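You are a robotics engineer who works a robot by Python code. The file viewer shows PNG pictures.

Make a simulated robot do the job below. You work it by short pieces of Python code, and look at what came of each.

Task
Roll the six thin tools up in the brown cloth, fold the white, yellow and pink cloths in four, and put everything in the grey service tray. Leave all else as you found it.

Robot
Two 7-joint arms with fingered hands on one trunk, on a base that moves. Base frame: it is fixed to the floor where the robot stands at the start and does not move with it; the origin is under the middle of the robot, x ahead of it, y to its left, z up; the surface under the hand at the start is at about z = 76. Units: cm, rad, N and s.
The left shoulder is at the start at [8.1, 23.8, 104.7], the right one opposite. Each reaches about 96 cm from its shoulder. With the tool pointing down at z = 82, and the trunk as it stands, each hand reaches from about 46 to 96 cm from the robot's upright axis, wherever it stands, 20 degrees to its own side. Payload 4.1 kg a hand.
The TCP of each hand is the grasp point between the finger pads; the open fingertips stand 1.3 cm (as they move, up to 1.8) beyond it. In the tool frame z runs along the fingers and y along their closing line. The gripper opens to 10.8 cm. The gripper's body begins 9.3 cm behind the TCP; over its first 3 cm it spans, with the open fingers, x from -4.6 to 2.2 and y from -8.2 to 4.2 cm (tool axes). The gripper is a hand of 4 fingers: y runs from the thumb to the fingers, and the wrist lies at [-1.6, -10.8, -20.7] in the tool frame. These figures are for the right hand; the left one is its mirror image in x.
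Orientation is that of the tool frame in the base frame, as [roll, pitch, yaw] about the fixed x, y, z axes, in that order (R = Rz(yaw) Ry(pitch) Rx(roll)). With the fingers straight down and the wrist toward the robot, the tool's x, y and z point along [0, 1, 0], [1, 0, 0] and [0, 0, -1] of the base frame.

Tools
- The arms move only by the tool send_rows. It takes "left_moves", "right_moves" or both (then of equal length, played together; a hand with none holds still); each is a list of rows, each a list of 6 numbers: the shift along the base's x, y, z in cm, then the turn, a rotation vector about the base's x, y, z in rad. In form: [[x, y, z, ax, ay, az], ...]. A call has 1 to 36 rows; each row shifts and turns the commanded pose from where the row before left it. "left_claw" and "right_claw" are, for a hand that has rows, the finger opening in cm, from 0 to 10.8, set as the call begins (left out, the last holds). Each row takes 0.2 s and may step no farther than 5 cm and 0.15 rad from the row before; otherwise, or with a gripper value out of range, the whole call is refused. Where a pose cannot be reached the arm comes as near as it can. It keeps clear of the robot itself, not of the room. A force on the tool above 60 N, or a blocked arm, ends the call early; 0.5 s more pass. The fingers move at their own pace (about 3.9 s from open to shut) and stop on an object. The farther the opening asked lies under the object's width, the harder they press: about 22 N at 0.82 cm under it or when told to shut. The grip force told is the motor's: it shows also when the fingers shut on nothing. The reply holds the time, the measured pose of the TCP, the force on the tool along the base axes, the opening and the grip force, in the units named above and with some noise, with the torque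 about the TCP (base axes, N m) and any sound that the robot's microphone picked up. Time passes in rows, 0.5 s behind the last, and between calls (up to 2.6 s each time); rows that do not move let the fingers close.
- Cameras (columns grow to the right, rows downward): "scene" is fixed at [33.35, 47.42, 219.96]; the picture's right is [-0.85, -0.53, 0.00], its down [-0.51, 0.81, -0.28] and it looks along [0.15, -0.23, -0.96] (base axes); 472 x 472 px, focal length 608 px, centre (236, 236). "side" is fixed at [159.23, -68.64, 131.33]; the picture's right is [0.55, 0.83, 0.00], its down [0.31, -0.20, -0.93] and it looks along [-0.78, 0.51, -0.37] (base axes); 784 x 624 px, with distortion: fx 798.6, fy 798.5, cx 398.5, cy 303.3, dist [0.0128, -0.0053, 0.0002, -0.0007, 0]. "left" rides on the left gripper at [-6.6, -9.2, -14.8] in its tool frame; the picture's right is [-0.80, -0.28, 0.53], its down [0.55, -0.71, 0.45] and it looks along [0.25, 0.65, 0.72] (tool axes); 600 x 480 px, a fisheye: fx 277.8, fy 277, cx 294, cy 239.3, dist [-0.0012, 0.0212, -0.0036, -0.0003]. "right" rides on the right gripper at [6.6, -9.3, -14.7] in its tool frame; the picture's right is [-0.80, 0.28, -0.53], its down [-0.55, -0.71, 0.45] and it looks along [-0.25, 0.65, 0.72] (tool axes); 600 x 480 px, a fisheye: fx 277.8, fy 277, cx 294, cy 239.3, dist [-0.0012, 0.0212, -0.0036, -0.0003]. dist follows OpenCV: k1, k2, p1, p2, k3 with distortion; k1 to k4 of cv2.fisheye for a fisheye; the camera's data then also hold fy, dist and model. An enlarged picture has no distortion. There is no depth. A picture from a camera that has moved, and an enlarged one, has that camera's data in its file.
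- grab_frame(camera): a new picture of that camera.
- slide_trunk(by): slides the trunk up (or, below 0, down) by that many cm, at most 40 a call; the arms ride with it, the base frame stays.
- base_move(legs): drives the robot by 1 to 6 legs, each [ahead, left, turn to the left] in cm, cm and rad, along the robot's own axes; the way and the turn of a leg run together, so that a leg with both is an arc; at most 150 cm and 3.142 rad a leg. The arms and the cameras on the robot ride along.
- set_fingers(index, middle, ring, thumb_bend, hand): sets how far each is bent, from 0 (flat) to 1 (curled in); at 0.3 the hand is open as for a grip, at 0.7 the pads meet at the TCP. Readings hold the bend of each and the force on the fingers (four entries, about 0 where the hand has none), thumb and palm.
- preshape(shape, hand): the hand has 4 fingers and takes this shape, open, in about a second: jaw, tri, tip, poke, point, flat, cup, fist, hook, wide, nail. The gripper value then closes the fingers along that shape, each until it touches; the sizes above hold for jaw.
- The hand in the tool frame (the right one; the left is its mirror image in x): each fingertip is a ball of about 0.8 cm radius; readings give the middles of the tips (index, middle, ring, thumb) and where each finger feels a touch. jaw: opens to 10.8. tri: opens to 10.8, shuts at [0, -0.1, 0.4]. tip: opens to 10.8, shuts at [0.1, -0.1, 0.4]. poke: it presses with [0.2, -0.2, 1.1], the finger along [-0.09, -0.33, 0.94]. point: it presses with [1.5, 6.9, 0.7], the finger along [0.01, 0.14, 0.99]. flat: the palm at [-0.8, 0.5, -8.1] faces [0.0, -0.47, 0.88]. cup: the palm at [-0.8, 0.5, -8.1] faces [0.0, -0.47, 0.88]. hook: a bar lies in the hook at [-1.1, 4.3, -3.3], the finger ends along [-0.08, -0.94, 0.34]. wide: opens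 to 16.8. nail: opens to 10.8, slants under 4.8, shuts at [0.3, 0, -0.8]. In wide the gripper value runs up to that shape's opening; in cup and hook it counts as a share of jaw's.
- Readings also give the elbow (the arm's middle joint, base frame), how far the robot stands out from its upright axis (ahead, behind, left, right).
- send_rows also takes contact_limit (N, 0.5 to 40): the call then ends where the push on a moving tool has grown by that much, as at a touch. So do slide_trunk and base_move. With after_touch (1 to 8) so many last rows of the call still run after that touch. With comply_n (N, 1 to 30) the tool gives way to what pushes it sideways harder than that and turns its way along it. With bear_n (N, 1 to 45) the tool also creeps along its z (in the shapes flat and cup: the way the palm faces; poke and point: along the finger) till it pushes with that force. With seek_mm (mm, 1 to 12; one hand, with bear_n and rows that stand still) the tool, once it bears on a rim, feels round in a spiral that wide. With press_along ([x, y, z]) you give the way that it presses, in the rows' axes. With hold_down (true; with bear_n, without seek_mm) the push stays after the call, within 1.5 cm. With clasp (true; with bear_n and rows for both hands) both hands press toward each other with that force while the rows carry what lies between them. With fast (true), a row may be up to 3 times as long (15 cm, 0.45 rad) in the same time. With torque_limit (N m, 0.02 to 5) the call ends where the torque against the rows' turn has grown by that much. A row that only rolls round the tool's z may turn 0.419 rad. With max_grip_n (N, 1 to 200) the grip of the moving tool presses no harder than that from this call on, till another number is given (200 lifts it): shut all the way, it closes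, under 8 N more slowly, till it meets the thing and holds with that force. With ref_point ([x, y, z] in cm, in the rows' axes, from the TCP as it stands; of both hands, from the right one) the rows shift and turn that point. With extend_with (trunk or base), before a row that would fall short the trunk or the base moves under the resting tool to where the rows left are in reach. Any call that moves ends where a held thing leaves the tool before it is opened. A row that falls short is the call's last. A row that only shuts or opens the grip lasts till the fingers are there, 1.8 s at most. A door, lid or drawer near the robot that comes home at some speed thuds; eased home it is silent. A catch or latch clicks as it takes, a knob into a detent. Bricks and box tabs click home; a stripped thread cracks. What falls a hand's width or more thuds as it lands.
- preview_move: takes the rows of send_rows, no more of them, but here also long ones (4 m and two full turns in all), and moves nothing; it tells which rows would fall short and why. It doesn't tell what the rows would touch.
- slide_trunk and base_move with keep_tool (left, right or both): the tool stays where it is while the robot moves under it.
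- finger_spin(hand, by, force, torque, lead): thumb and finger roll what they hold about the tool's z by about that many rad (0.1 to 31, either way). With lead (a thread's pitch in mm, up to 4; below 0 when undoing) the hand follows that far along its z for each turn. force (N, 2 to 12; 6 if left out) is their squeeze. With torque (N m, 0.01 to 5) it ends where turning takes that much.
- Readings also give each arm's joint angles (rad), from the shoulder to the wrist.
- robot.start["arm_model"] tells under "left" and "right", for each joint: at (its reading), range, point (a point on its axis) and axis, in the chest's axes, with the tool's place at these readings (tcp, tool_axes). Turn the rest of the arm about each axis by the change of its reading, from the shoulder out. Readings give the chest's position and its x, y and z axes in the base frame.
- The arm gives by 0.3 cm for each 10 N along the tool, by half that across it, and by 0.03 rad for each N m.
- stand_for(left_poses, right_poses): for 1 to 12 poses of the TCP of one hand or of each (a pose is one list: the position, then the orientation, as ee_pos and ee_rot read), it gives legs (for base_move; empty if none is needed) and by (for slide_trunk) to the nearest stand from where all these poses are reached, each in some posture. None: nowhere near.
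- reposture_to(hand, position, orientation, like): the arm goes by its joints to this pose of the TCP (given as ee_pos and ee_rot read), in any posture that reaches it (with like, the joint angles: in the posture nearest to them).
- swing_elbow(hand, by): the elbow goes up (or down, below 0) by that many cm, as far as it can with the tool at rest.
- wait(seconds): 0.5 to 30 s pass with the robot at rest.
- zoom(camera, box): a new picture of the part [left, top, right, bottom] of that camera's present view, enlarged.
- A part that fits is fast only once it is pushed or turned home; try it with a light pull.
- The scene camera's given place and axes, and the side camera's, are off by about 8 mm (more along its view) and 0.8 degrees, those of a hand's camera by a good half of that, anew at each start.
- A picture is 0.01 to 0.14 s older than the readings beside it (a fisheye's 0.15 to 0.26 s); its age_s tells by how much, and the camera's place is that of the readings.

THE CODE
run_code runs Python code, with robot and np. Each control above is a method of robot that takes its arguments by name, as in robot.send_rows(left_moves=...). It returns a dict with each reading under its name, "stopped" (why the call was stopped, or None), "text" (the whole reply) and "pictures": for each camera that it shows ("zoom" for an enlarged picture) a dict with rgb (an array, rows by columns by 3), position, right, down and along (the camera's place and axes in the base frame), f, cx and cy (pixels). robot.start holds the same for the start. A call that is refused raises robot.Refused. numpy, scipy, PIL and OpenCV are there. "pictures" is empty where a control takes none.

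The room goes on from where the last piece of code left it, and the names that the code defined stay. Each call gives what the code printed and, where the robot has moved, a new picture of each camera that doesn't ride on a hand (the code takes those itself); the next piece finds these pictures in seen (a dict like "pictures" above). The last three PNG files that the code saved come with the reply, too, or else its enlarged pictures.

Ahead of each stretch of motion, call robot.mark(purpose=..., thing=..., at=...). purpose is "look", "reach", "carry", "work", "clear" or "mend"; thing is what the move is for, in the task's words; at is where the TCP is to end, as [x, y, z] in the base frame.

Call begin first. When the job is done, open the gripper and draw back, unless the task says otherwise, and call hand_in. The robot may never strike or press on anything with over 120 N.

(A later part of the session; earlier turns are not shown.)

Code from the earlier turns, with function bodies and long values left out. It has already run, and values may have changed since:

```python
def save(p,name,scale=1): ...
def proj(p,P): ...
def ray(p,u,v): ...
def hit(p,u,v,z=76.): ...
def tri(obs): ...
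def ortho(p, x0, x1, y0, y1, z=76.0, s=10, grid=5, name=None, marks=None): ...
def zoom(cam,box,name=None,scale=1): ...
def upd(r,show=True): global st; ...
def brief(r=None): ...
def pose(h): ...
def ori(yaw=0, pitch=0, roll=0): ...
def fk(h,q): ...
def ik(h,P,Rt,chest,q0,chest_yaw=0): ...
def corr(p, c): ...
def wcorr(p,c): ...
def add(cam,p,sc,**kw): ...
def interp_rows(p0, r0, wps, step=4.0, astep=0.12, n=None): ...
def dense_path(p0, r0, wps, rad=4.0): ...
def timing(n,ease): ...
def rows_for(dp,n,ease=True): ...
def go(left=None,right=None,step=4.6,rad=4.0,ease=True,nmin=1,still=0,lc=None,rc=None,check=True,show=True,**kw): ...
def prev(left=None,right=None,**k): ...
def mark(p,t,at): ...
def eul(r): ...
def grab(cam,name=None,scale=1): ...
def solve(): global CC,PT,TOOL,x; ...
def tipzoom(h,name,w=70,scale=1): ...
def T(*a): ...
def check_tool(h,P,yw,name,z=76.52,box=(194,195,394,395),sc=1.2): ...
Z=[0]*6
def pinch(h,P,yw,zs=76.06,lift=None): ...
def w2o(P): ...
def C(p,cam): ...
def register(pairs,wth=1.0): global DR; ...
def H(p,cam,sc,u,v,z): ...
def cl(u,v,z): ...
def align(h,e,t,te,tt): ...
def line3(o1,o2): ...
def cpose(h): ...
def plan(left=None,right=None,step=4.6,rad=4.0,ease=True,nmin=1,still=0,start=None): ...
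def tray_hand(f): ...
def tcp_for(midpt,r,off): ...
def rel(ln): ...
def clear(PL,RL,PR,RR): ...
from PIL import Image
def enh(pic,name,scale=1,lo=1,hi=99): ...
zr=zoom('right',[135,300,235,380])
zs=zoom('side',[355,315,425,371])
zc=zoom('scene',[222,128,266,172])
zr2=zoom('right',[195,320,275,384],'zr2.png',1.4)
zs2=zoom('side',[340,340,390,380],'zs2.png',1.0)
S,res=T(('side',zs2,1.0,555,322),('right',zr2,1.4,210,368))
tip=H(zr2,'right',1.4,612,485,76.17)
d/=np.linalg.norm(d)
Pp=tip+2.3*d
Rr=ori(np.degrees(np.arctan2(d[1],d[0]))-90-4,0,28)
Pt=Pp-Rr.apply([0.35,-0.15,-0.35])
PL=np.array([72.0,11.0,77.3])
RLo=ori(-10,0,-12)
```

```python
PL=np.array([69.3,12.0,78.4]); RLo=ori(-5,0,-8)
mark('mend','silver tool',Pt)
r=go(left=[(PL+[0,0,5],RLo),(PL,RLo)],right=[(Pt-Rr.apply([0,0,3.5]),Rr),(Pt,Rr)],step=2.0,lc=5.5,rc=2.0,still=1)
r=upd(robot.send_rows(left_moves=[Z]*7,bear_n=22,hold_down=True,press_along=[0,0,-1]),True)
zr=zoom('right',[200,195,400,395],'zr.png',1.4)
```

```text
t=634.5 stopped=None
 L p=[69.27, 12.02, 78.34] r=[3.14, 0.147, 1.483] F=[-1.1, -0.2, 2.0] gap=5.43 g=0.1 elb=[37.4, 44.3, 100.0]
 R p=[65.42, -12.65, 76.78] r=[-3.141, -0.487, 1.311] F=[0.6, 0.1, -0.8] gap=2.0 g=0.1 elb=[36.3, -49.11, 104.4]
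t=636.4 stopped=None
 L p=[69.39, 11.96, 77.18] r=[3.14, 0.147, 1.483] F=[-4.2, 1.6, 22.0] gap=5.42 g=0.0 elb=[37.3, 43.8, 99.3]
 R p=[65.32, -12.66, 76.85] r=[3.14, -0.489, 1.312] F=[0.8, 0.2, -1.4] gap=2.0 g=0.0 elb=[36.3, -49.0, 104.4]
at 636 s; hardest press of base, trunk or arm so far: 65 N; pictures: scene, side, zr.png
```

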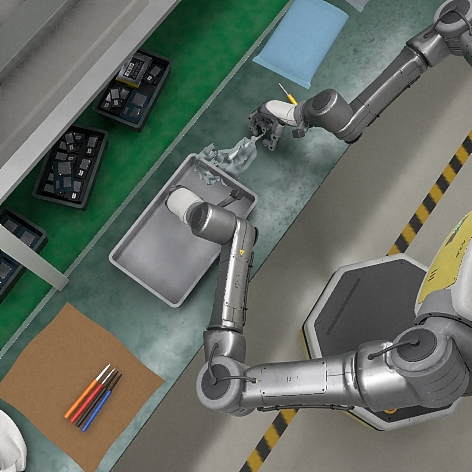

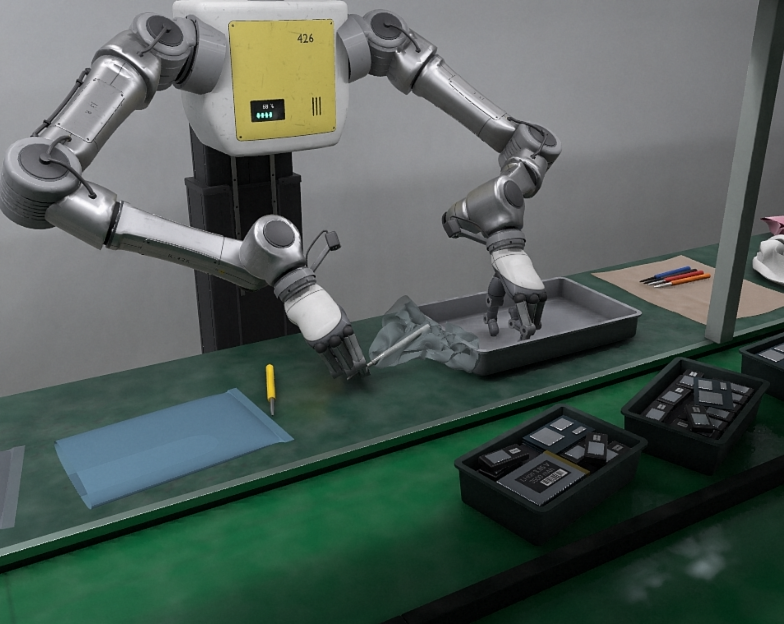

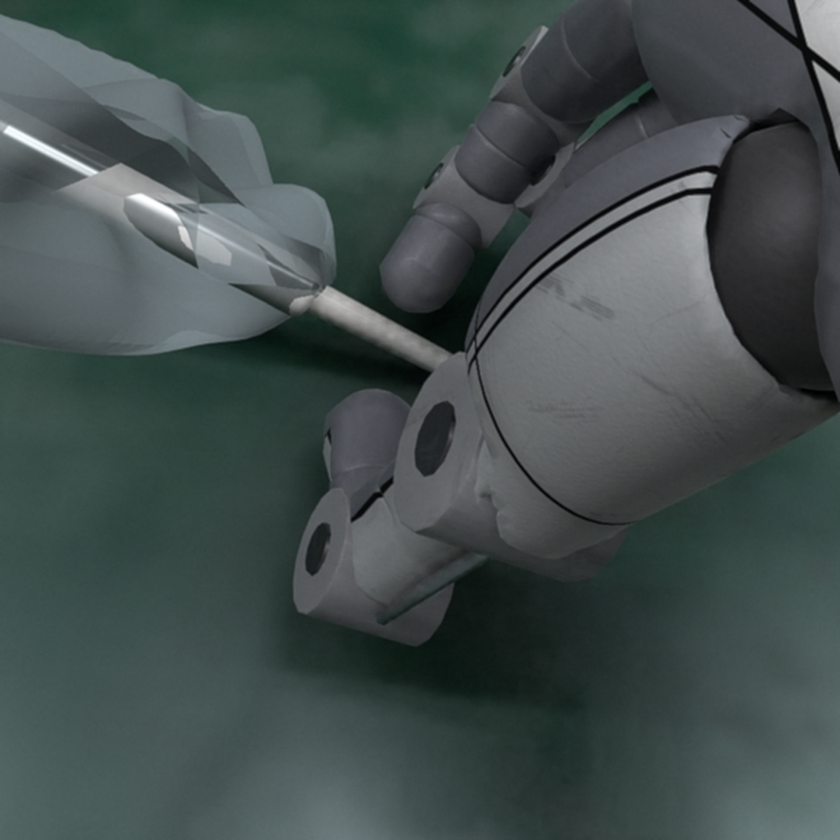

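```python
r=upd(robot.send_rows(right_moves=[Z]*4,right_claw=0,max_grip_n=25),True)
print(r.get('right_finger forces'), r.get('right_touch'))
pR,RR=cpose('right')
if r.get('right_finger forces')[0]>8:
    u=np.array([-0.17,-0.985,0])
    mark('mend','silver tool',pR+5*u+[0,0,0.8])
    r=go(right=[(pR+1.5*u+[0,0,0.6],None),(pR+5*u+[0,0,0.8],None)],step=0.4,still=2,contact_limit=14,ease=False)
    print(r.get('right_finger forces'), r.get('right_touch'))
    r=upd(robot.wait(seconds=0.5),True)
zr=zoom('right',[60,170,330,400],'zr.png',1.6); zl=zoom('left',[330,170,510,350],'zl.png',1.6); zs=zoom('side',[330,275,500,405],'zs.png',1.3)
```

```text
t=639.5 stopped=None
 L p=[69.35, 11.97, 77.22] r=[3.142, 0.145, 1.482] F=[-4.0, 2.7, 20.3] gap=5.48 g=0.0 elb=[37.3, 43.8, 99.4]
 R p=[65.42, -12.64, 76.78] r=[3.14, -0.489, 1.312] F=[0.7, 0.1, -0.9] gap=0.0 g=15.6 elb=[36.3, -48.9, 104.4]
[14.2, 0.0, 0.0, 0.1, 14.0, 0.0] [[0.33, 0.37, -0.23], None, None, [0.27, -0.01, -0.21]]
t=643.1 stopped=None
 L p=[69.46, 11.83, 77.17] r=[-3.14, 0.147, 1.484] F=[-0.7, -3.2, 20.7] gap=5.47 g=0.0 elb=[37.4, 43.8, 99.3]
 R p=[64.62, -17.31, 77.54] r=[3.14, -0.489, 1.313] F=[3.5, 9.2, -0.4] gap=0.0 g=22.0 elb=[33.9, -52.2, 106.5]
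[43.1, 0.0, 0.0, 0.0, 23.1, 0.0] [[0.27, 0.25, -0.19], None, None, [0.22, 0.0, -0.23]]
t=643.6 stopped=None
 L p=[69.47, 11.81, 77.17] r=[3.136, 0.148, 1.483] F=[-0.1, -3.6, 20.2] gap=5.49 g=0.1 elb=[37.3, 43.8, 99.2]
 R p=[64.61, -17.32, 77.55] r=[3.14, -0.489, 1.313] F=[3.5, 9.1, -0.4] gap=0.0 g=22.1 elb=[33.9, -52.2, 106.6]
at 644 s; hardest press of base, trunk or arm so far: 65 N; pictures: scene, side, zr.png, zl.png, zs.png
```

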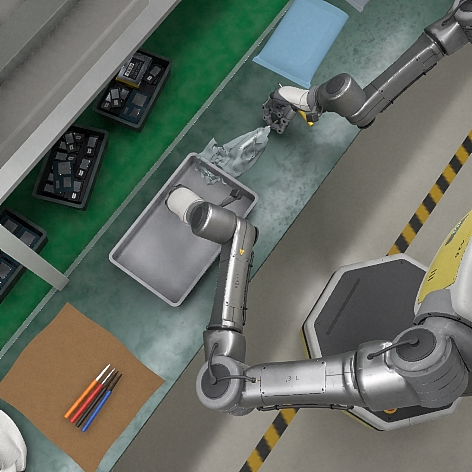

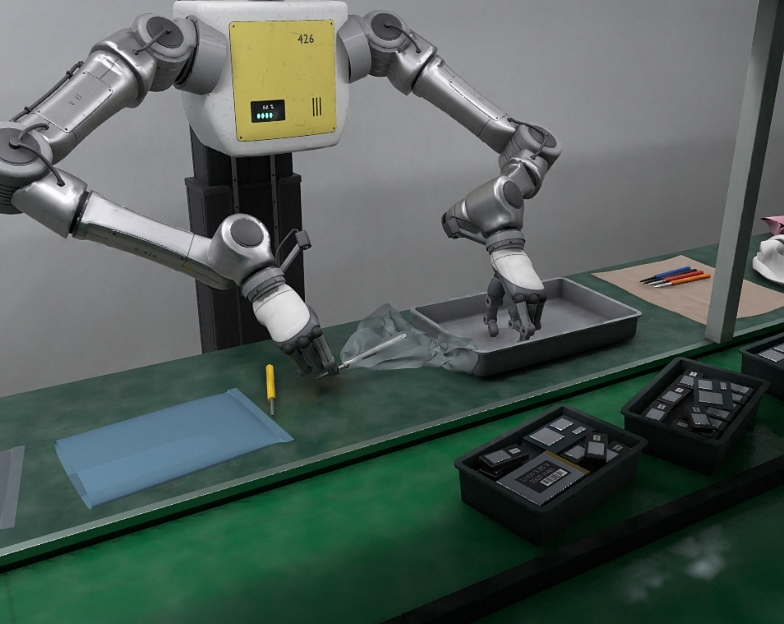

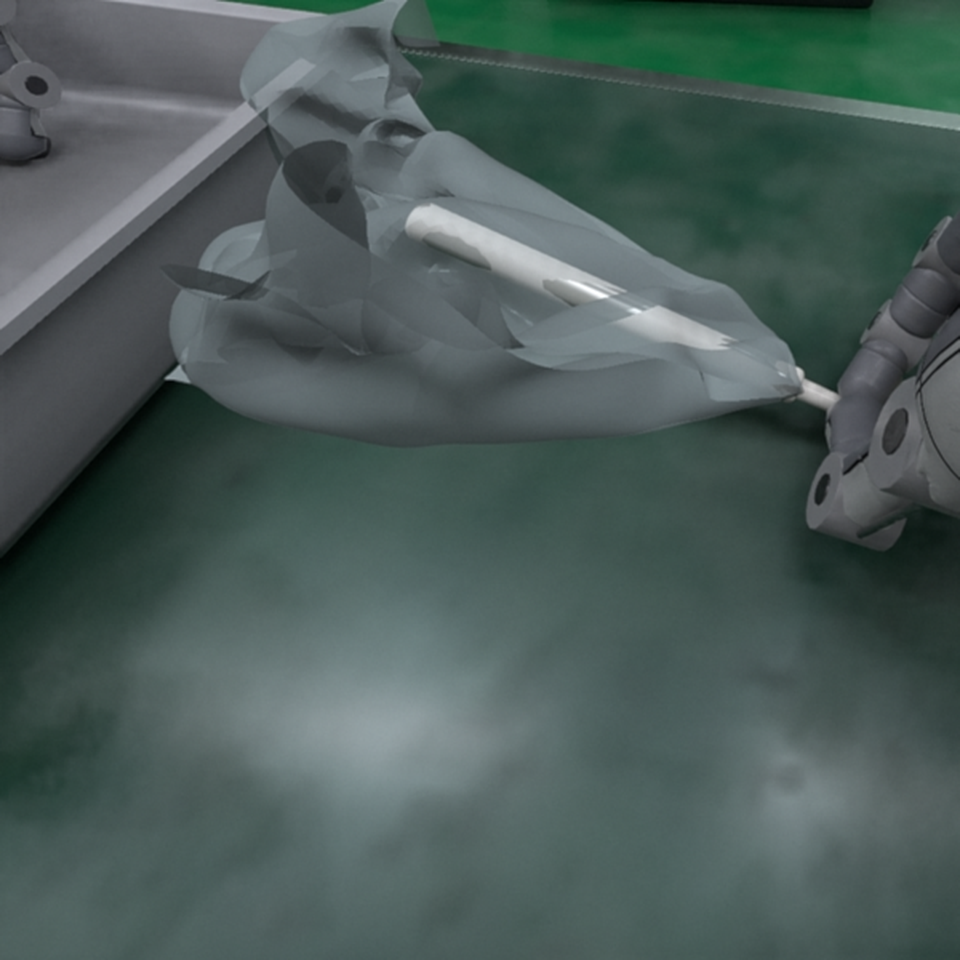

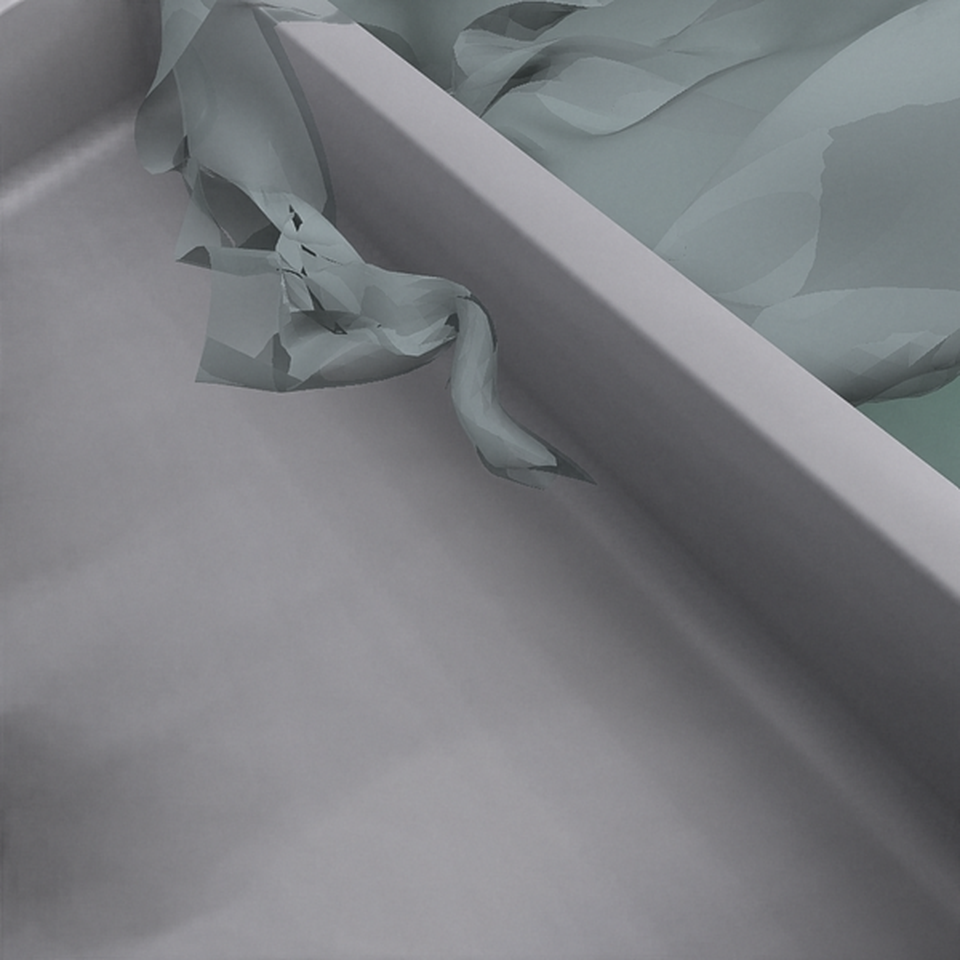

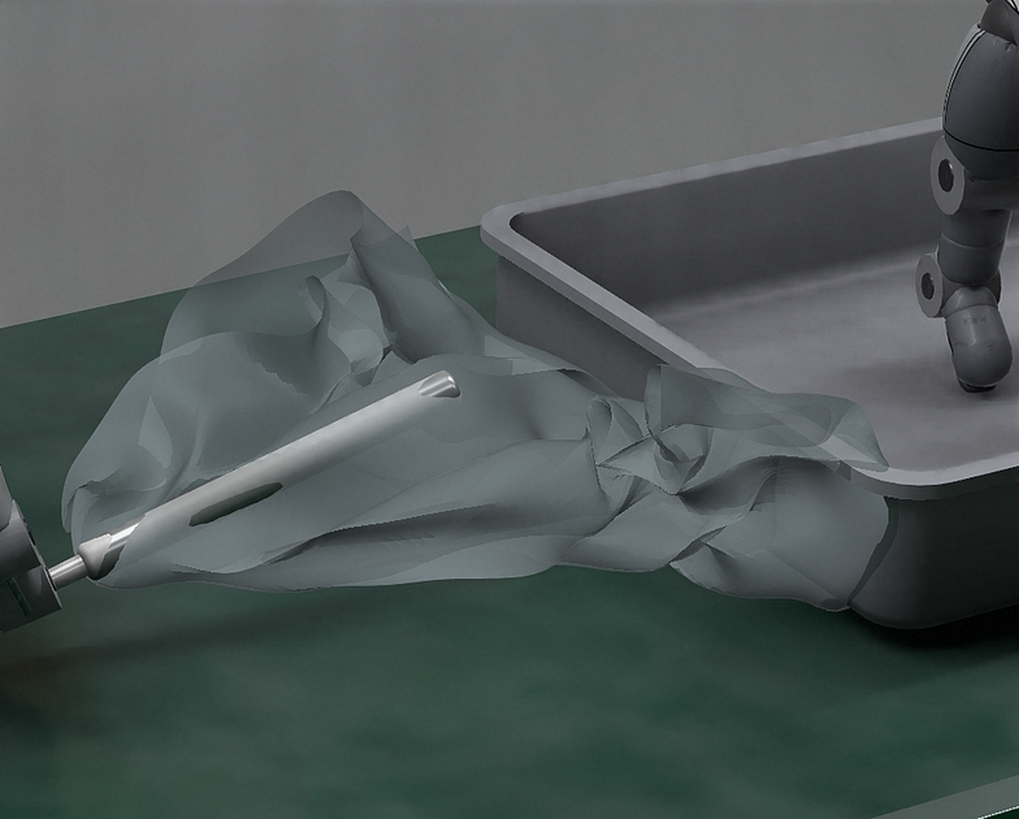

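```python
from scipy.spatial.transform import Rotation as Rot
pR,RR=cpose('right'); u=np.array([-0.25,-0.968,0]); ax=np.array([0.2,0.93,0.3]); ax/=np.linalg.norm(ax)
tw=lambda a: Rot.from_rotvec(np.radians(a)*ax)*RR
W=[(pR+0.7*u+[0,0,1.6],tw(-22)),(pR+1.6*u+[0,0,1.8],tw(22)),(pR+2.4*u+[0,0,1.8],tw(-5))]
prev(right=W)
mark('mend','silver tool',W[-1][0])
for w in W:
    r=go(right=[w],step=0.5,rad=3,still=1,contact_limit=14,nmin=4)
    print(r.get('right_finger forces'), r.get('right_touch'))
    if r['stopped'] or np.linalg.norm(r['right_wrist_force'])<5: break
robot.wait(seconds=0.5)
zr=zoom('right',[60,170,330,400],'zr.png',1.6); zs=zoom('side',[320,275,490,405],'zs.png',1.3)
```

```text
every row is in reach
right fingertips at the last pose, as now bent (base frame): [[64.6, -20.2, 80.2], [62.2, -23.4, 84.5], [61.6, -25.2, 84.3], [63.4, -19.9, 80.2]]
t=645.9 stopped=None
 L p=[69.44, 11.73, 77.18] r=[3.142, 0.148, 1.483] F=[-1.5, -5.2, 21.9] gap=5.46 g=0.0 elb=[37.4, 43.7, 99.2]
 R p=[64.4, -18.06, 79.17] r=[2.728, -0.488, 1.397] F=[3.3, 9.4, -2.9] gap=0.0 g=21.5 elb=[30.2, -51.7, 100.8]
[31.5, 0.0, 0.0, 0.0, 23.8, 0.0] [[0.42, 0.28, -0.22], None, None, [0.48, -0.09, -0.14]]
t=649.7 stopped=None
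 L p=[69.5, 11.83, 77.15] r=[3.135, 0.148, 1.481] F=[-2.0, -3.3, 21.9] gap=5.45 g=0.1 elb=[37.2, 43.8, 99.2]
 R p=[64.25, -18.78, 79.36] r=[-2.74, -0.46, 1.24] F=[3.9, 6.9, -1.4] gap=0.0 g=22.4 elb=[38.1, -51.6, 115.9]
[41.8, 0.0, 0.0, 0.0, 27.1, 0.0] [[0.3, 0.4, -0.04], None, None, [0.28, 0.01, -0.09]]
t=652.5 stopped=None
 L p=[69.5, 11.81, 77.19] r=[3.126, 0.15, 1.479] F=[-2.6, -2.9, 22.8] gap=5.57 g=0.0 elb=[37.1, 43.8, 99.1]
 R p=[63.97, -19.52, 79.32] r=[3.057, -0.489, 1.332] F=[5.4, 10.7, -2.9] gap=0.0 g=22.0 elb=[31.8, -53.8, 106.9]
[36.9, 0.0, 0.0, 0.0, 26.0, 0.1] [[0.28, 0.42, -0.11], None, None, [0.36, -0.14, -0.1]]
at 653 s; hardest press of base, trunk or arm so far: 65 N; pictures: scene, side, zr.png, zs.png
```

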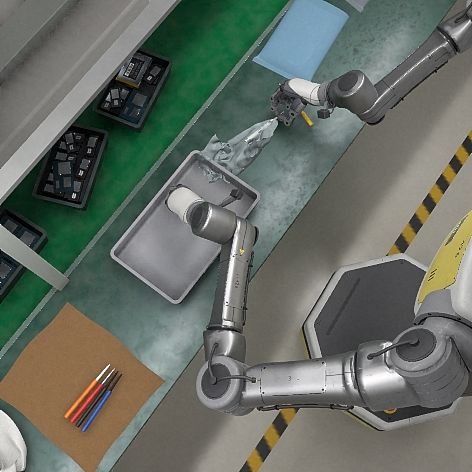

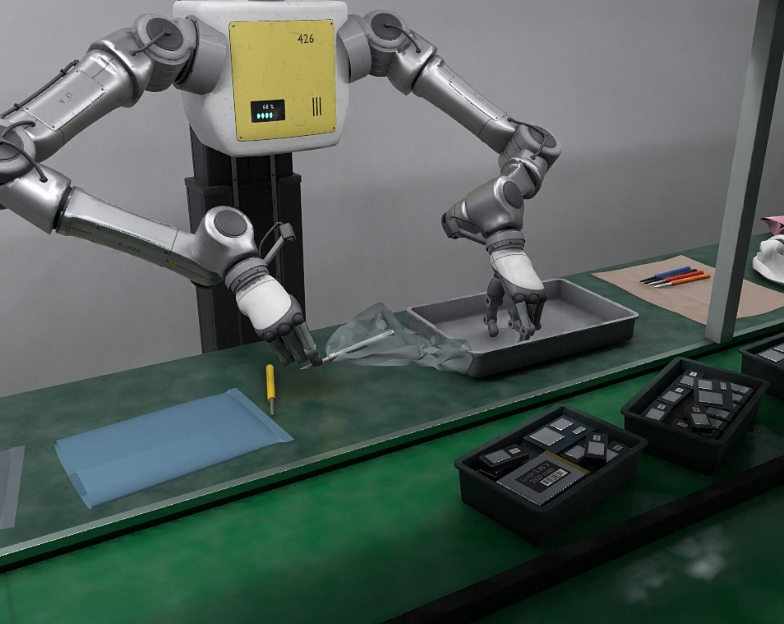

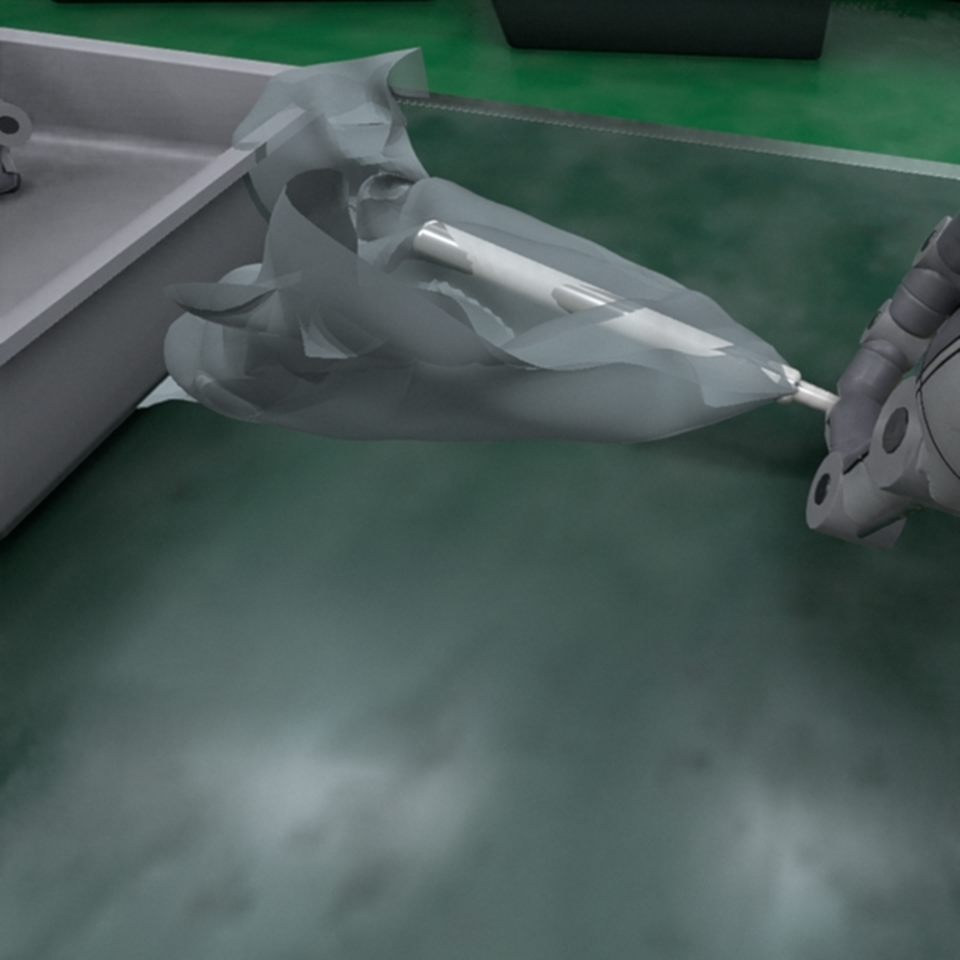

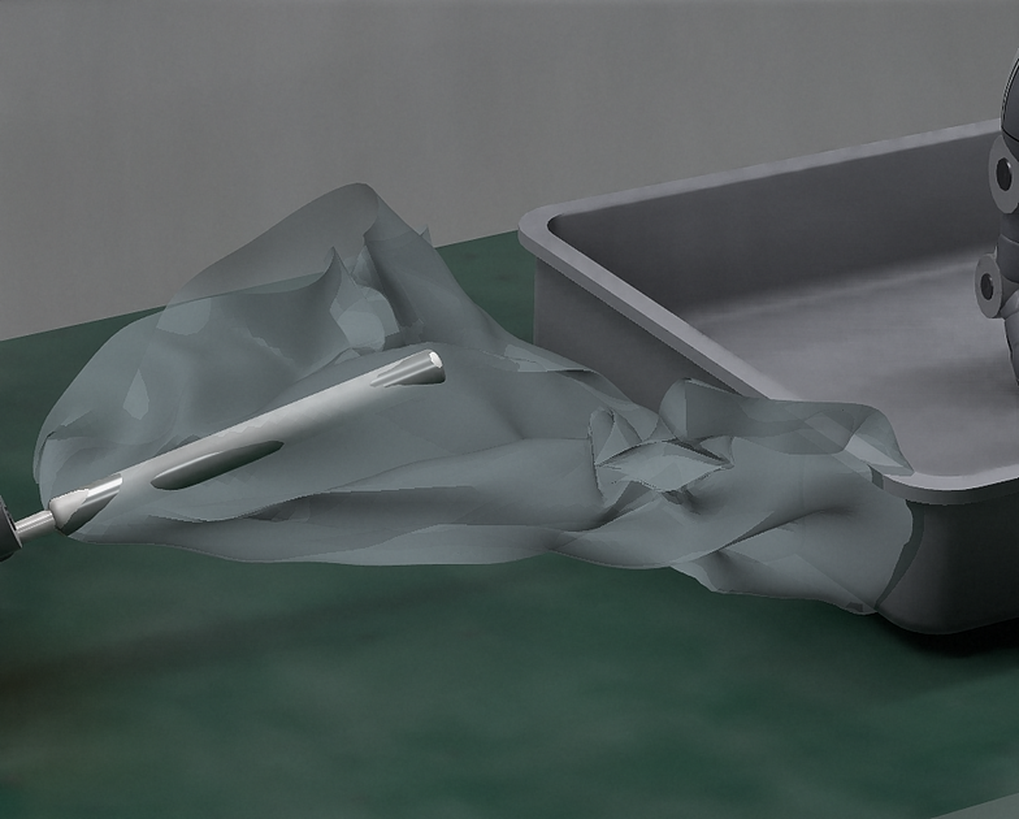

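```python
pR,RR=cpose('right'); u=np.array([-0.36,-0.93,0])
mark('mend','silver tool',pR-2.6*u)
r=go(right=[(pR-2.6*u+[0,0,-0.6],ori(-15,0,28))],step=0.7,still=1)
print(r.get('right_finger forces'), r.get('right_touch'))
zs=zoom('side',[325,275,495,405],'zs.png',1.3); zc=zoom('scene',[205,105,295,195],'zc.png',2); zr=zoom('right',[100,170,330,370],'zr.png',1.6)
```

```text
t=655.1 stopped=None
 L p=[69.47, 11.88, 77.17] r=[-3.138, 0.145, 1.482] F=[0.1, 1.3, 22.5] gap=5.44 g=0.1 elb=[37.4, 43.7, 99.41]
 R p=[64.94, -17.59, 78.75] r=[3.138, -0.487, 1.299] F=[1.8, 0.1, -1.6] gap=0.0 g=22.2 elb=[34.1, -52.4, 107.3]
[41.3, 0.0, 0.0, 0.1, 25.9, 0.0] [[0.36, 0.39, -0.08], None, None, [0.07, 0.01, -0.07]]
at 656 s; hardest press of base, trunk or arm so far: 65 N; pictures: scene, side, zs.png, zc.png, zr.png
```

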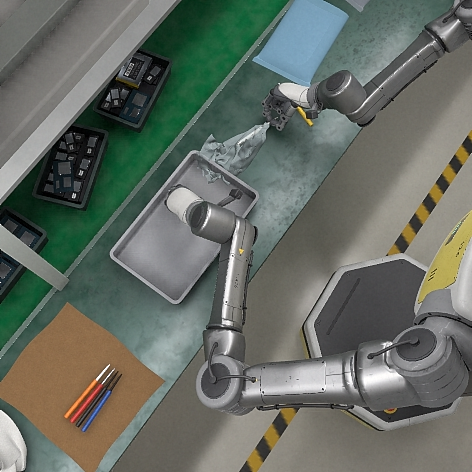

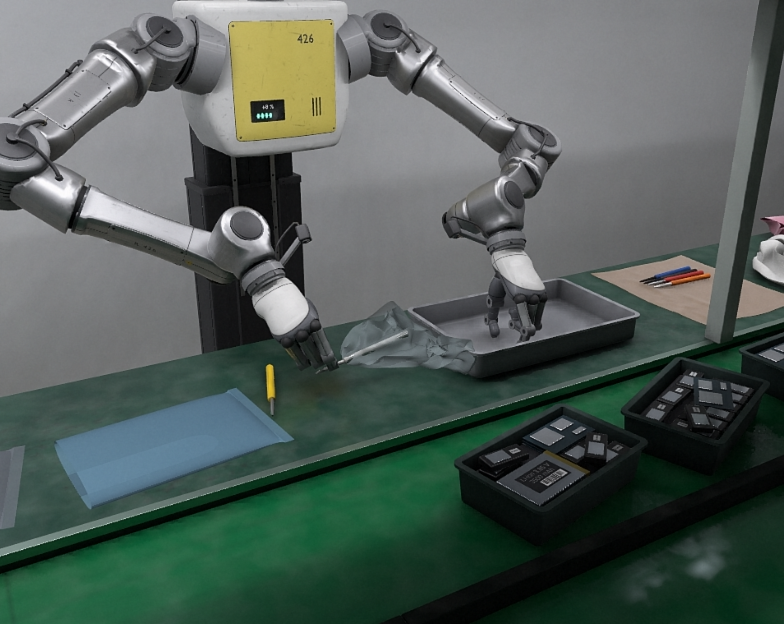

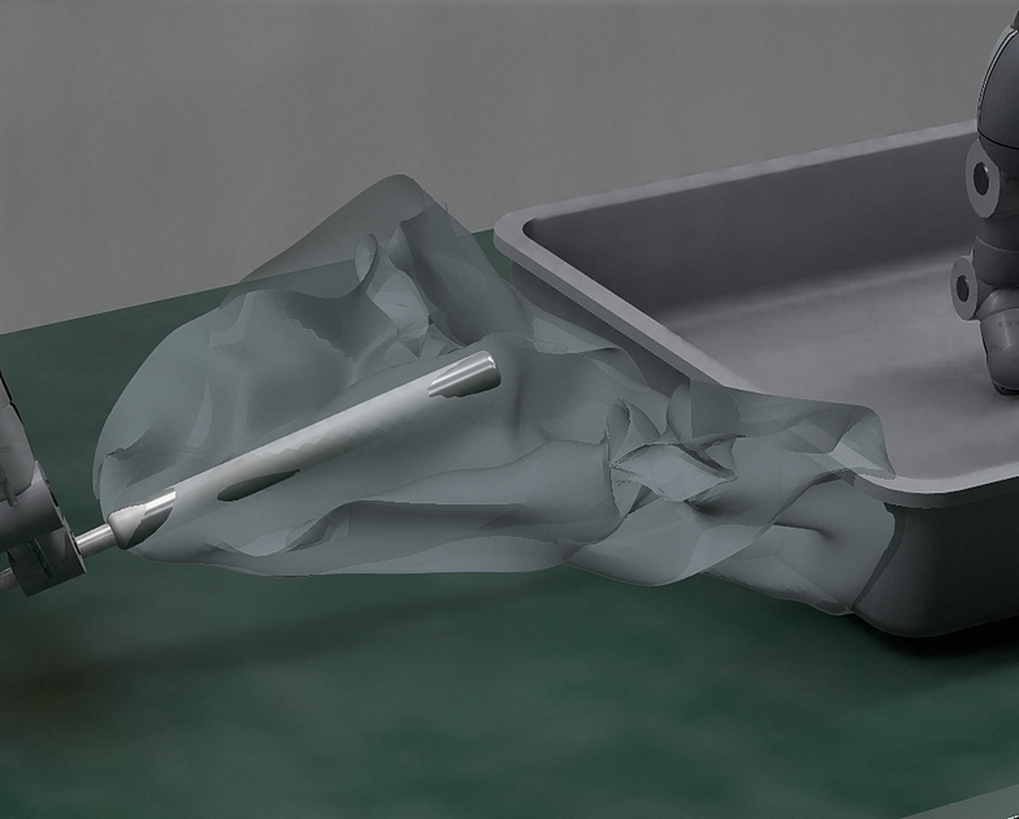

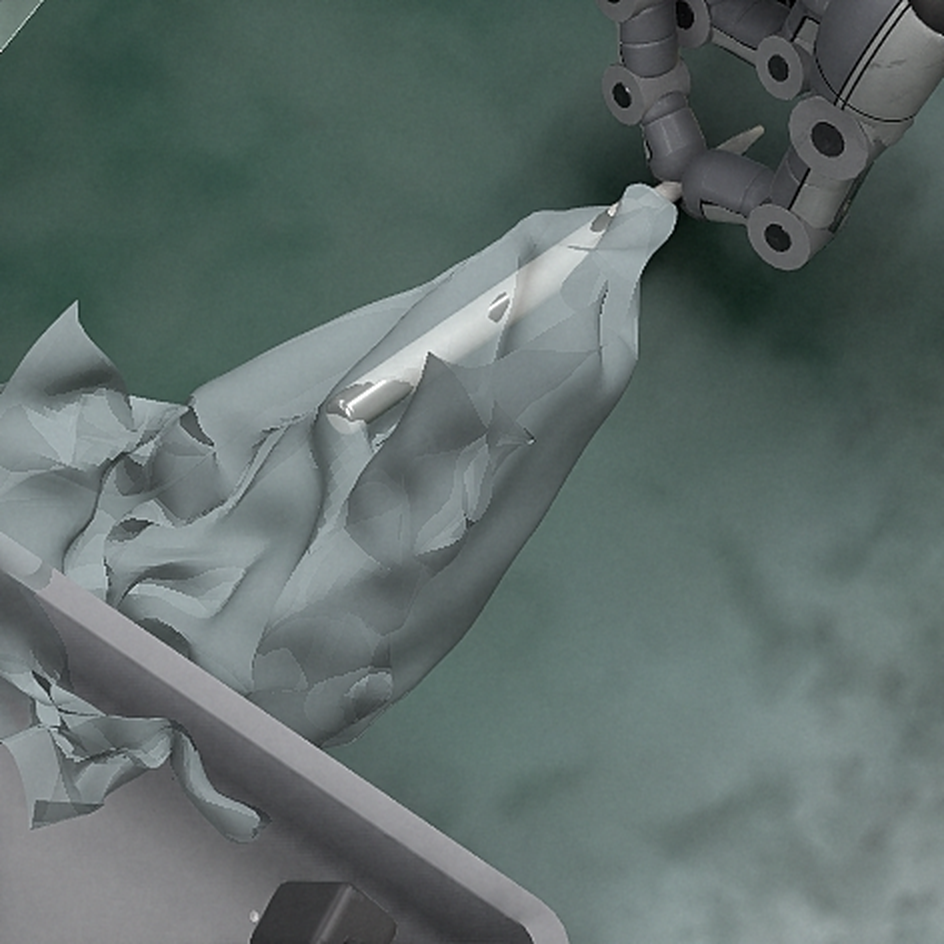

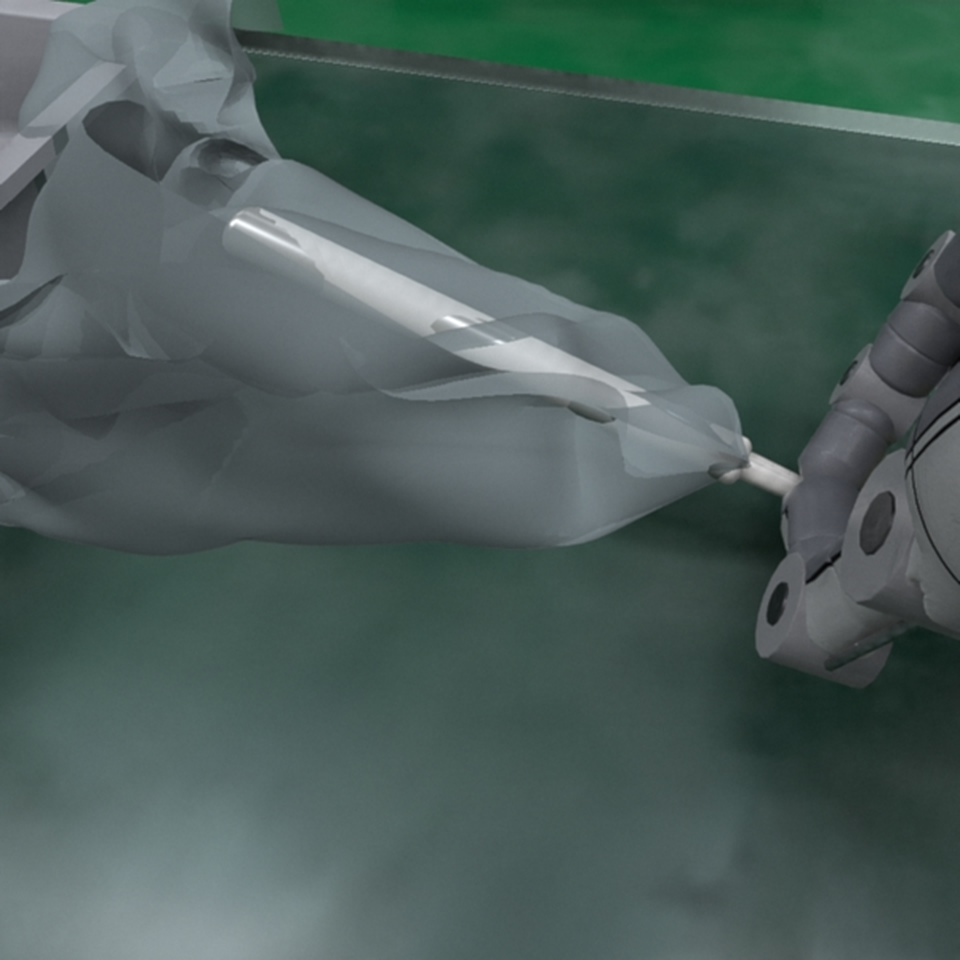

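```python
S,res=T(('side',zs,1.3,120,528),('right',zr,1.6,738,460)); print('sh',S,res)
E,res=T(('side',zs,1.3,490,370),('right',zr,1.6,238,232),('scene',zc,2,347,410)); print('rear',E,res)
from PIL import ImageDraw
def epi(src,pts,dsts,zr_=(76,87)):
    cam,pic,sc=src
    cols=['red','yellow','cyan','magenta','lime','orange','white']
    for (dc,dp,dsc,name) in dsts:
        im=Image.fromarray(dp['rgb']); im=im.resize((int(im.width*dsc),int(im.height*dsc)),Image.LANCZOS); dr=ImageDraw.Draw(im)
        for k,(u_,v_) in enumerate(pts):
            for z in np.arange(zr_[0],zr_[1]+.01,0.5):
                P=H(pic,cam,sc,u_,v_,z); q=np.array(proj(C(dp,dc),P)).ravel()*dsc
                dr.ellipse([q[0]-2,q[1]-2,q[0]+2,q[1]+2],fill=cols[k%7])
                if z==int(z): dr.text((q[0]+3,q[1]),str(int(z)),fill=cols[k%7])
        im.save(name)
epi(('side',zs,1.3),[(97,470),(120,400),(175,330),(260,290),(400,175)],[('right',zr,1.6,'a.png'),('scene',zc,2,'b.png')])
```

```text
sh [ 65.5  -15.71  79.53] [0.07 0.07]
rear [67.76 -6.26 82.48] [0.03 0.06 0.06]
at 656 s; hardest press of base, trunk or arm so far: 65 N; pictures: a.png, b.png
```

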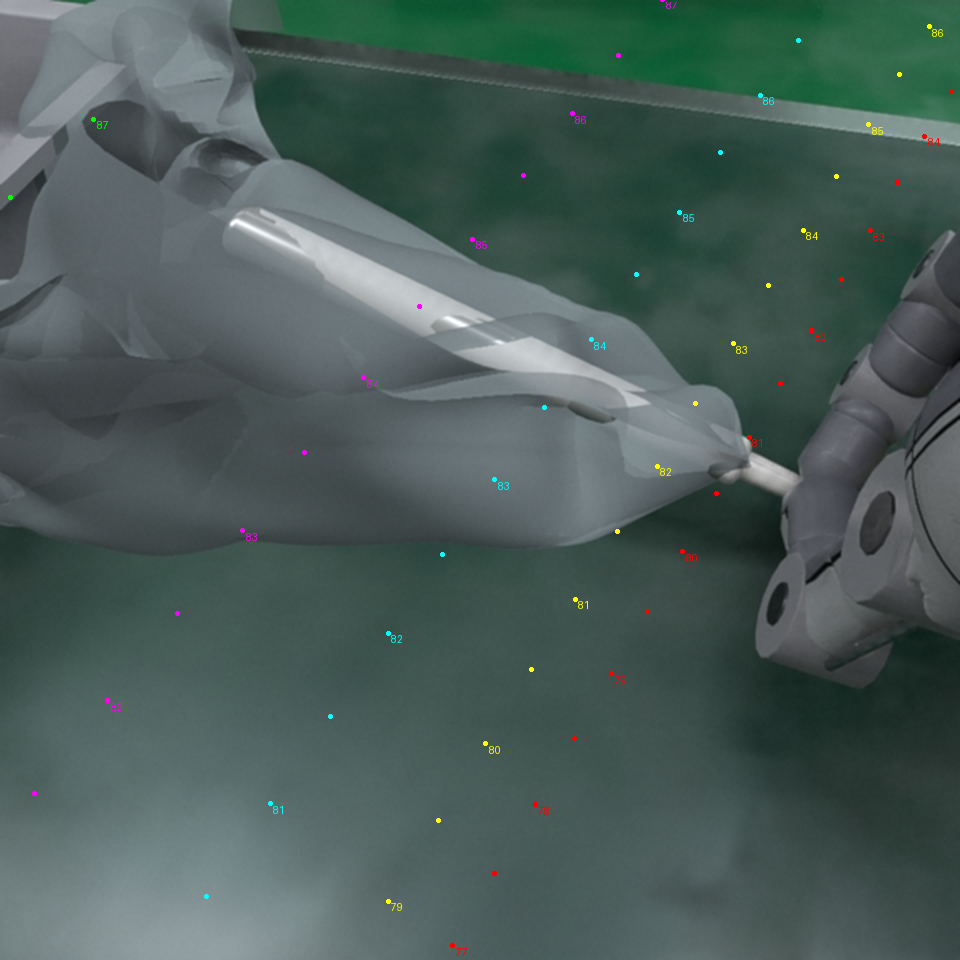

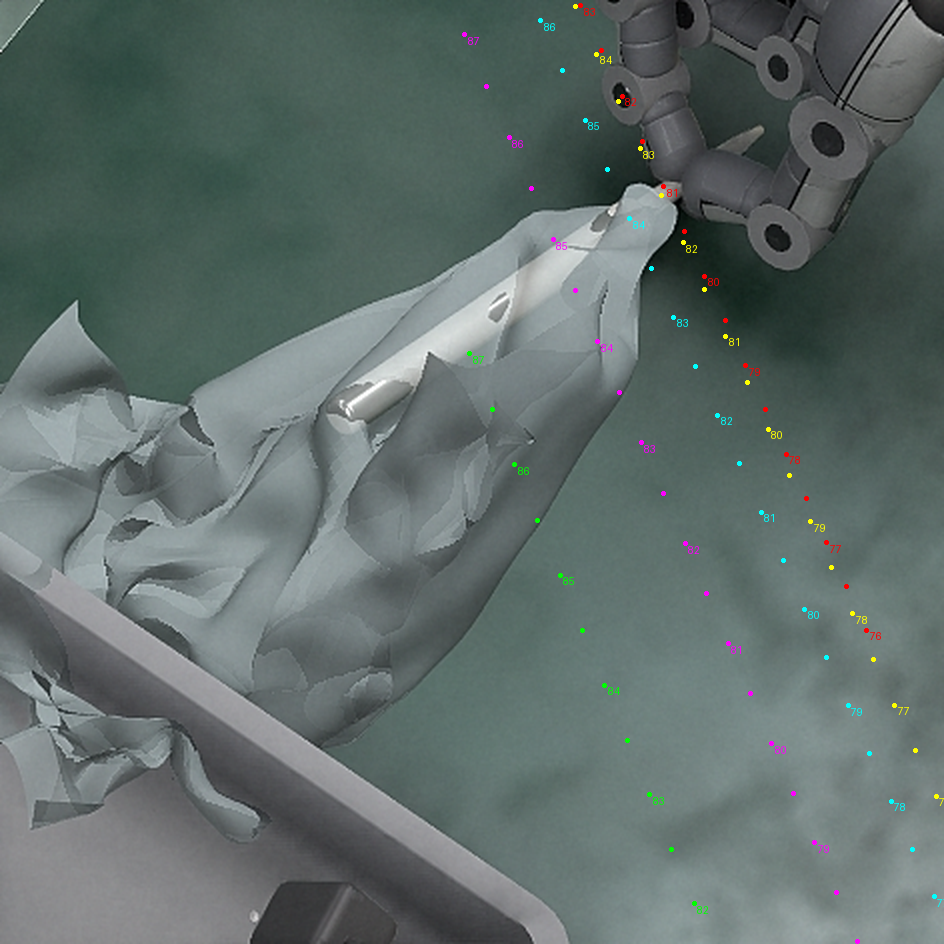

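```python
A=H(zs,'side',1.3,175,330,83.65); B=H(zs,'side',1.3,260,290,83.9); print(A,B)
pR,RR=pose('right')
def dline(p,a,b):
    t=np.clip(np.dot(p-a,b-a)/np.dot(b-a,b-a),0,1); return np.linalg.norm(p-(a+t*(b-a)))
for yw,rl in [(25,-25),(20,-30),(10,-25),(30,-20)]:
    RLp=ori(yw,0,rl); G=np.array([63.7,-11.3,82.6]); PLp=G-RLp.apply([-0.25,-0.2,-0.8])
    print(yw,rl,PLp.round(2),clear(PLp,RLp,pR,RR))
    for n,p in dict(ringk=[3.3,3,-2.6],midk=[1.2,3,-2.3],idx=[-0.3,2,-0.85],dip=[-0.5,3.6,-2]).items():
        q=PLp+RLp.apply(p); print('   ',n,q.round(1),round(dline(q,S,E),1))
RLp=ori(20,0,-28); PLp=G-RLp.apply([-0.25,-0.2,-0.8])
pL,RL=cpose('left')
prev(left=[(pL+[0,0,8],None),(PLp-RLp.apply([0,0,6]),RLp),(PLp,RLp)])
```

```text
[ 63.84465003 -13.06086755  83.65      ] [ 63.27653394 -10.26717716  83.9       ]
25 -25 [ 63.93 -11.32  81.77] [(3.4, 'cam', 'cam'), (7.7, 'body', 'cam'), (10.8, 'cam', 'body')]
    ringk [64.9 -6.3 82.7] 2.8
    midk [65.8 -8.2 83.3] 2.1
    idx [ 65.7 -10.4  82.7] 1.8
    dip [67.  -9.4 83.8] 2.2
20 -30 [ 63.95 -11.4   81.78] [(4.5, 'cam', 'cam'), (8.7, 'body', 'cam'), (11.3, 'pip', 'pip')]
    ringk [65.3 -6.5 82.4] 2.3
    midk [66.  -8.3 83.2] 1.8
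    idx [ 65.8 -10.6  82.7] 1.8
    dip [67.1 -9.6 83.8] 2.2
10 -25 [ 63.92 -11.38  81.77] [(4.7, 'cam', 'cam'), (8.7, 'body', 'cam'), (10.2, 'pip', 'pip')]
    ringk [66.2 -6.8 82.7] 1.5
    midk [66.5 -8.8 83.3] 1.8
    idx [ 65.9 -10.9  82.7] 1.8
    dip [ 67.4 -10.4  83.8] 2.5
30 -20 [ 63.89 -11.23  81.76] [(3.3, 'cam', 'cam'), (7.0, 'body', 'cam'), (9.5, 'cam', 'body')]
    ringk [64.5 -6.3 83.1] 3.3
    midk [65.5 -8.1 83.5] 2.4
    idx [ 65.6 -10.2  82.7] 1.8
    dip [66.9 -9.2 83.8] 2.2
every row is in reach
left fingertips at the last pose, as now bent (base frame): [[66.8, -10.0, 82.2], [62.3, -8.4, 85.8], [61.2, -6.7, 85.8], [60.3, -12.1, 82.2]]
at 656 s; hardest press of base, trunk or arm so far: 65 N; pictures: scene, side
```

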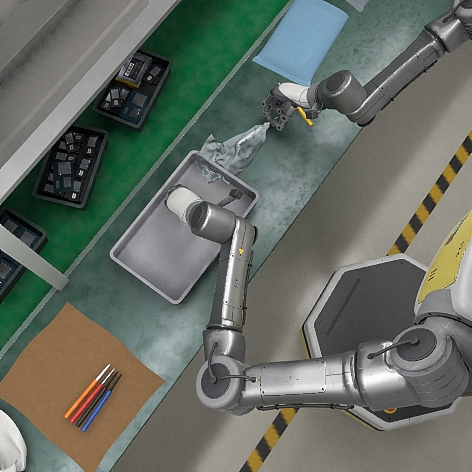

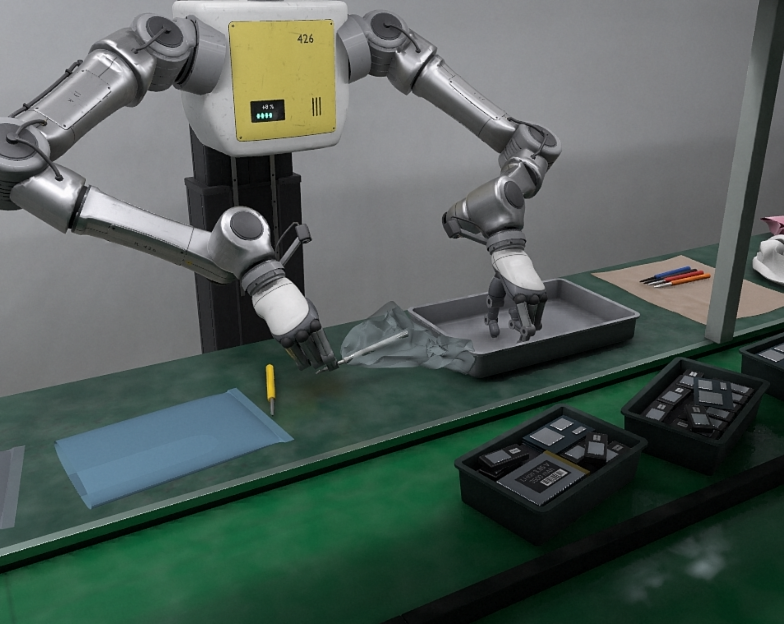

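```python
ax=(E-S)/np.linalg.norm(E-S)
res=[]
for t_ in [0,-15,-25]:
  RRt=Rot.from_rotvec(np.radians(t_)*ax)*RR
  for yw in [-5,5,15]:
    for pt in [-15,0,15]:
      for rl in [-28,-36]:
        RLp=ori(yw,pt,rl); PLp=G-RLp.apply([-0.25,-0.2,-0.8])
        c=clear(PLp,RLp,pR,RRt)
        dk=min(dline(PLp+RLp.apply(p),S,E) for p in [[3.3,3,-2.6],[1.2,3,-2.3],[-0.3,2,-0.85]])
        res.append((c[0][0],round(dk,1),t_,yw,pt,rl,c[:2]))
for x in sorted([r_ for r_ in res if r_[1]>=1.5],reverse=True)[:14]: print(x)
```

```text
(9.4, np.float64(1.7), -25, 15, 0, -28, [(9.4, 'cam', 'cam'), (10.5, 'pip', 'pip')])
(9.2, np.float64(1.5), -25, 15, 0, -36, [(9.2, 'cam', 'cam'), (10.8, 'pip', 'pip')])
(7.1, np.float64(1.5), -15, 15, 0, -36, [(7.1, 'cam', 'cam'), (10.4, 'body', 'cam')])
(6.7, np.float64(1.9), 0, 15, -15, -36, [(6.7, 'cam', 'cam'), (8.9, 'body', 'cam')])
(6.7, np.float64(1.7), -15, 15, 0, -28, [(6.7, 'cam', 'cam'), (9.8, 'body', 'cam')])
(6.6, np.float64(1.6), 0, 5, -15, -28, [(6.6, 'cam', 'cam'), (8.5, 'body', 'cam')])
(6.3, np.float64(1.5), 0, 15, 0, -36, [(6.3, 'cam', 'cam'), (10.0, 'body', 'cam')])
(5.8, np.float64(1.6), -25, 5, -15, -28, [(5.8, 'cam', 'cam'), (9.3, 'body', 'cam')])
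(5.5, np.float64(2.2), -25, 15, -15, -28, [(5.5, 'cam', 'cam'), (8.5, 'body', 'cam')])
(5.5, np.float64(1.9), -25, 15, -15, -36, [(5.5, 'cam', 'cam'), (8.9, 'body', 'cam')])
(5.1, np.float64(2.2), 0, 15, -15, -28, [(5.1, 'cam', 'cam'), (7.4, 'body', 'cam')])
(4.7, np.float64(1.7), 0, 15, 0, -28, [(4.7, 'cam', 'cam'), (8.8, 'body', 'cam')])
(4.5, np.float64(1.6), -15, 5, -15, -28, [(4.5, 'cam', 'cam'), (8.3, 'body', 'cam')])
(4.3, np.float64(1.9), -15, 15, -15, -36, [(4.3, 'cam', 'cam'), (8.2, 'body', 'cam')])
at 656 s; hardest press of base, trunk or arm so far: 65 N; pictures: none, as the robot has not moved
```

```python
G2=np.array([61.7,-13.2,86.2])
for t_,yw,pt,rl in [(-25,15,0,-30),(-25,15,5,-32),(15,15,-15,-32),(20,15,-20,-30),(20,10,-12,-30),(25,15,-10,-30)]:
    RRt=Rot.from_rotvec(np.radians(t_)*ax)*RR; RLp=ori(yw,pt,rl); off=RLp.apply([-0.25,-0.2,-0.8])
    dk=min(dline(G-off+RLp.apply(p),S,E) for p in [[3.3,3,-2.6],[1.2,3,-2.3],[-0.3,2,-0.85]])
    print(t_,yw,pt,rl,round(dk,1),[clear(g-off,RLp,pR,RRt)[:2] for g in [G+[0,2,5],G,G2]])
```

```text
-25 15 0 -30 1.7 [[(14.0, 'pip', 'pip'), (14.2, 'cam', 'cam')], [(9.3, 'cam', 'cam'), (10.5, 'pip', 'pip')], [(9.9, 'pip', 'pip'), (10.1, 'pip', 'knuck')]]
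-25 15 5 -32 1.4 [[(13.9, 'pip', 'pip'), (14.7, 'pip', 'knuck')], [(10.6, 'cam', 'cam'), (10.7, 'pip', 'pip')], [(9.7, 'pip', 'pip'), (10.3, 'pip', 'knuck')]]
15 15 -15 -32 2.0 [[(11.3, 'body', 'cam'), (11.7, 'cam', 'cam')], [(10.2, 'cam', 'cam'), (10.4, 'body', 'cam')], [(8.5, 'body', 'cam'), (9.0, 'knuck', 'cam')]]
20 15 -20 -30 2.3 [[(11.9, 'body', 'cam'), (12.5, 'knuck', 'cam')], [(11.4, 'body', 'cam'), (11.8, 'knuck', 'cam')], [(8.5, 'knuck', 'cam'), (9.8, 'body', 'cam')]]
20 10 -12 -30 1.7 [[(12.2, 'body', 'cam'), (13.1, 'cam', 'cam')], [(11.2, 'body', 'cam'), (11.5, 'cam', 'cam')], [(9.0, 'knuck', 'cam'), (9.4, 'body', 'cam')]]
25 15 -10 -30 2.0 [[(12.6, 'body', 'cam'), (13.4, 'knuck', 'cam')], [(11.7, 'body', 'cam'), (11.9, 'pip', 'pip')], [(9.5, 'knuck', 'cam'), (10.3, 'body', 'cam')]]
at 656 s; hardest press of base, trunk or arm so far: 65 N; pictures: none, as the robot has not moved
```

```python
RRt=Rot.from_rotvec(np.radians(-22)*ax)*RR
RLp=ori(15,0,-30); off=RLp.apply([-0.25,-0.2,-0.8]); G=np.array([63.4,-11.5,82.7]); PLp=G-off
pL,RL=cpose('left'); pRc,_=cpose('right')
mark('mend','grey sleeve',PLp)
r=go(left=[(pL+[0,0,8],None),(np.array([65,-3,91.]),ori(8,0,-22)),(PLp+[0,-0.3,5.5],RLp),(PLp,RLp)],right=[(pRc,None),(pRc,RRt),(pRc,RRt),(pRc,RRt)],step=2.2,lc=3.2,still=1)
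print(r.get('right_finger forces'), r.get('right_touch'))
robot.wait(seconds=0.5)
zs=zoom('side',[325,275,455,385],'zs.png',1.3); zl=zoom('left',[215,190,415,390],'zl.png',1.5); zr=zoom('right',[130,170,350,370],'zr.png',1.5)
```

```text
t=661.4 stopped=None
 L p=[63.45, -11.5, 81.89] r=[3.136, 0.522, 1.831] F=[0.2, 1.1, 2.1] gap=3.34 g=0.0 elb=[38.5, 28.4, 92.7]
 R p=[64.9, -17.61, 78.72] r=[2.722, -0.489, 1.388] F=[-0.9, 1.2, -2.3] gap=0.0 g=21.9 elb=[30.6, -51.0, 100.31]
[41.0, 0.1, 0.0, 0.1, 26.4, 0.0] [[0.09, 0.33, -0.06], None, None, [0.3, -0.07, -0.09]]
at 663 s; hardest press of base, trunk or arm so far: 65 N; pictures: scene, side, zs.png, zl.png, zr.png
```

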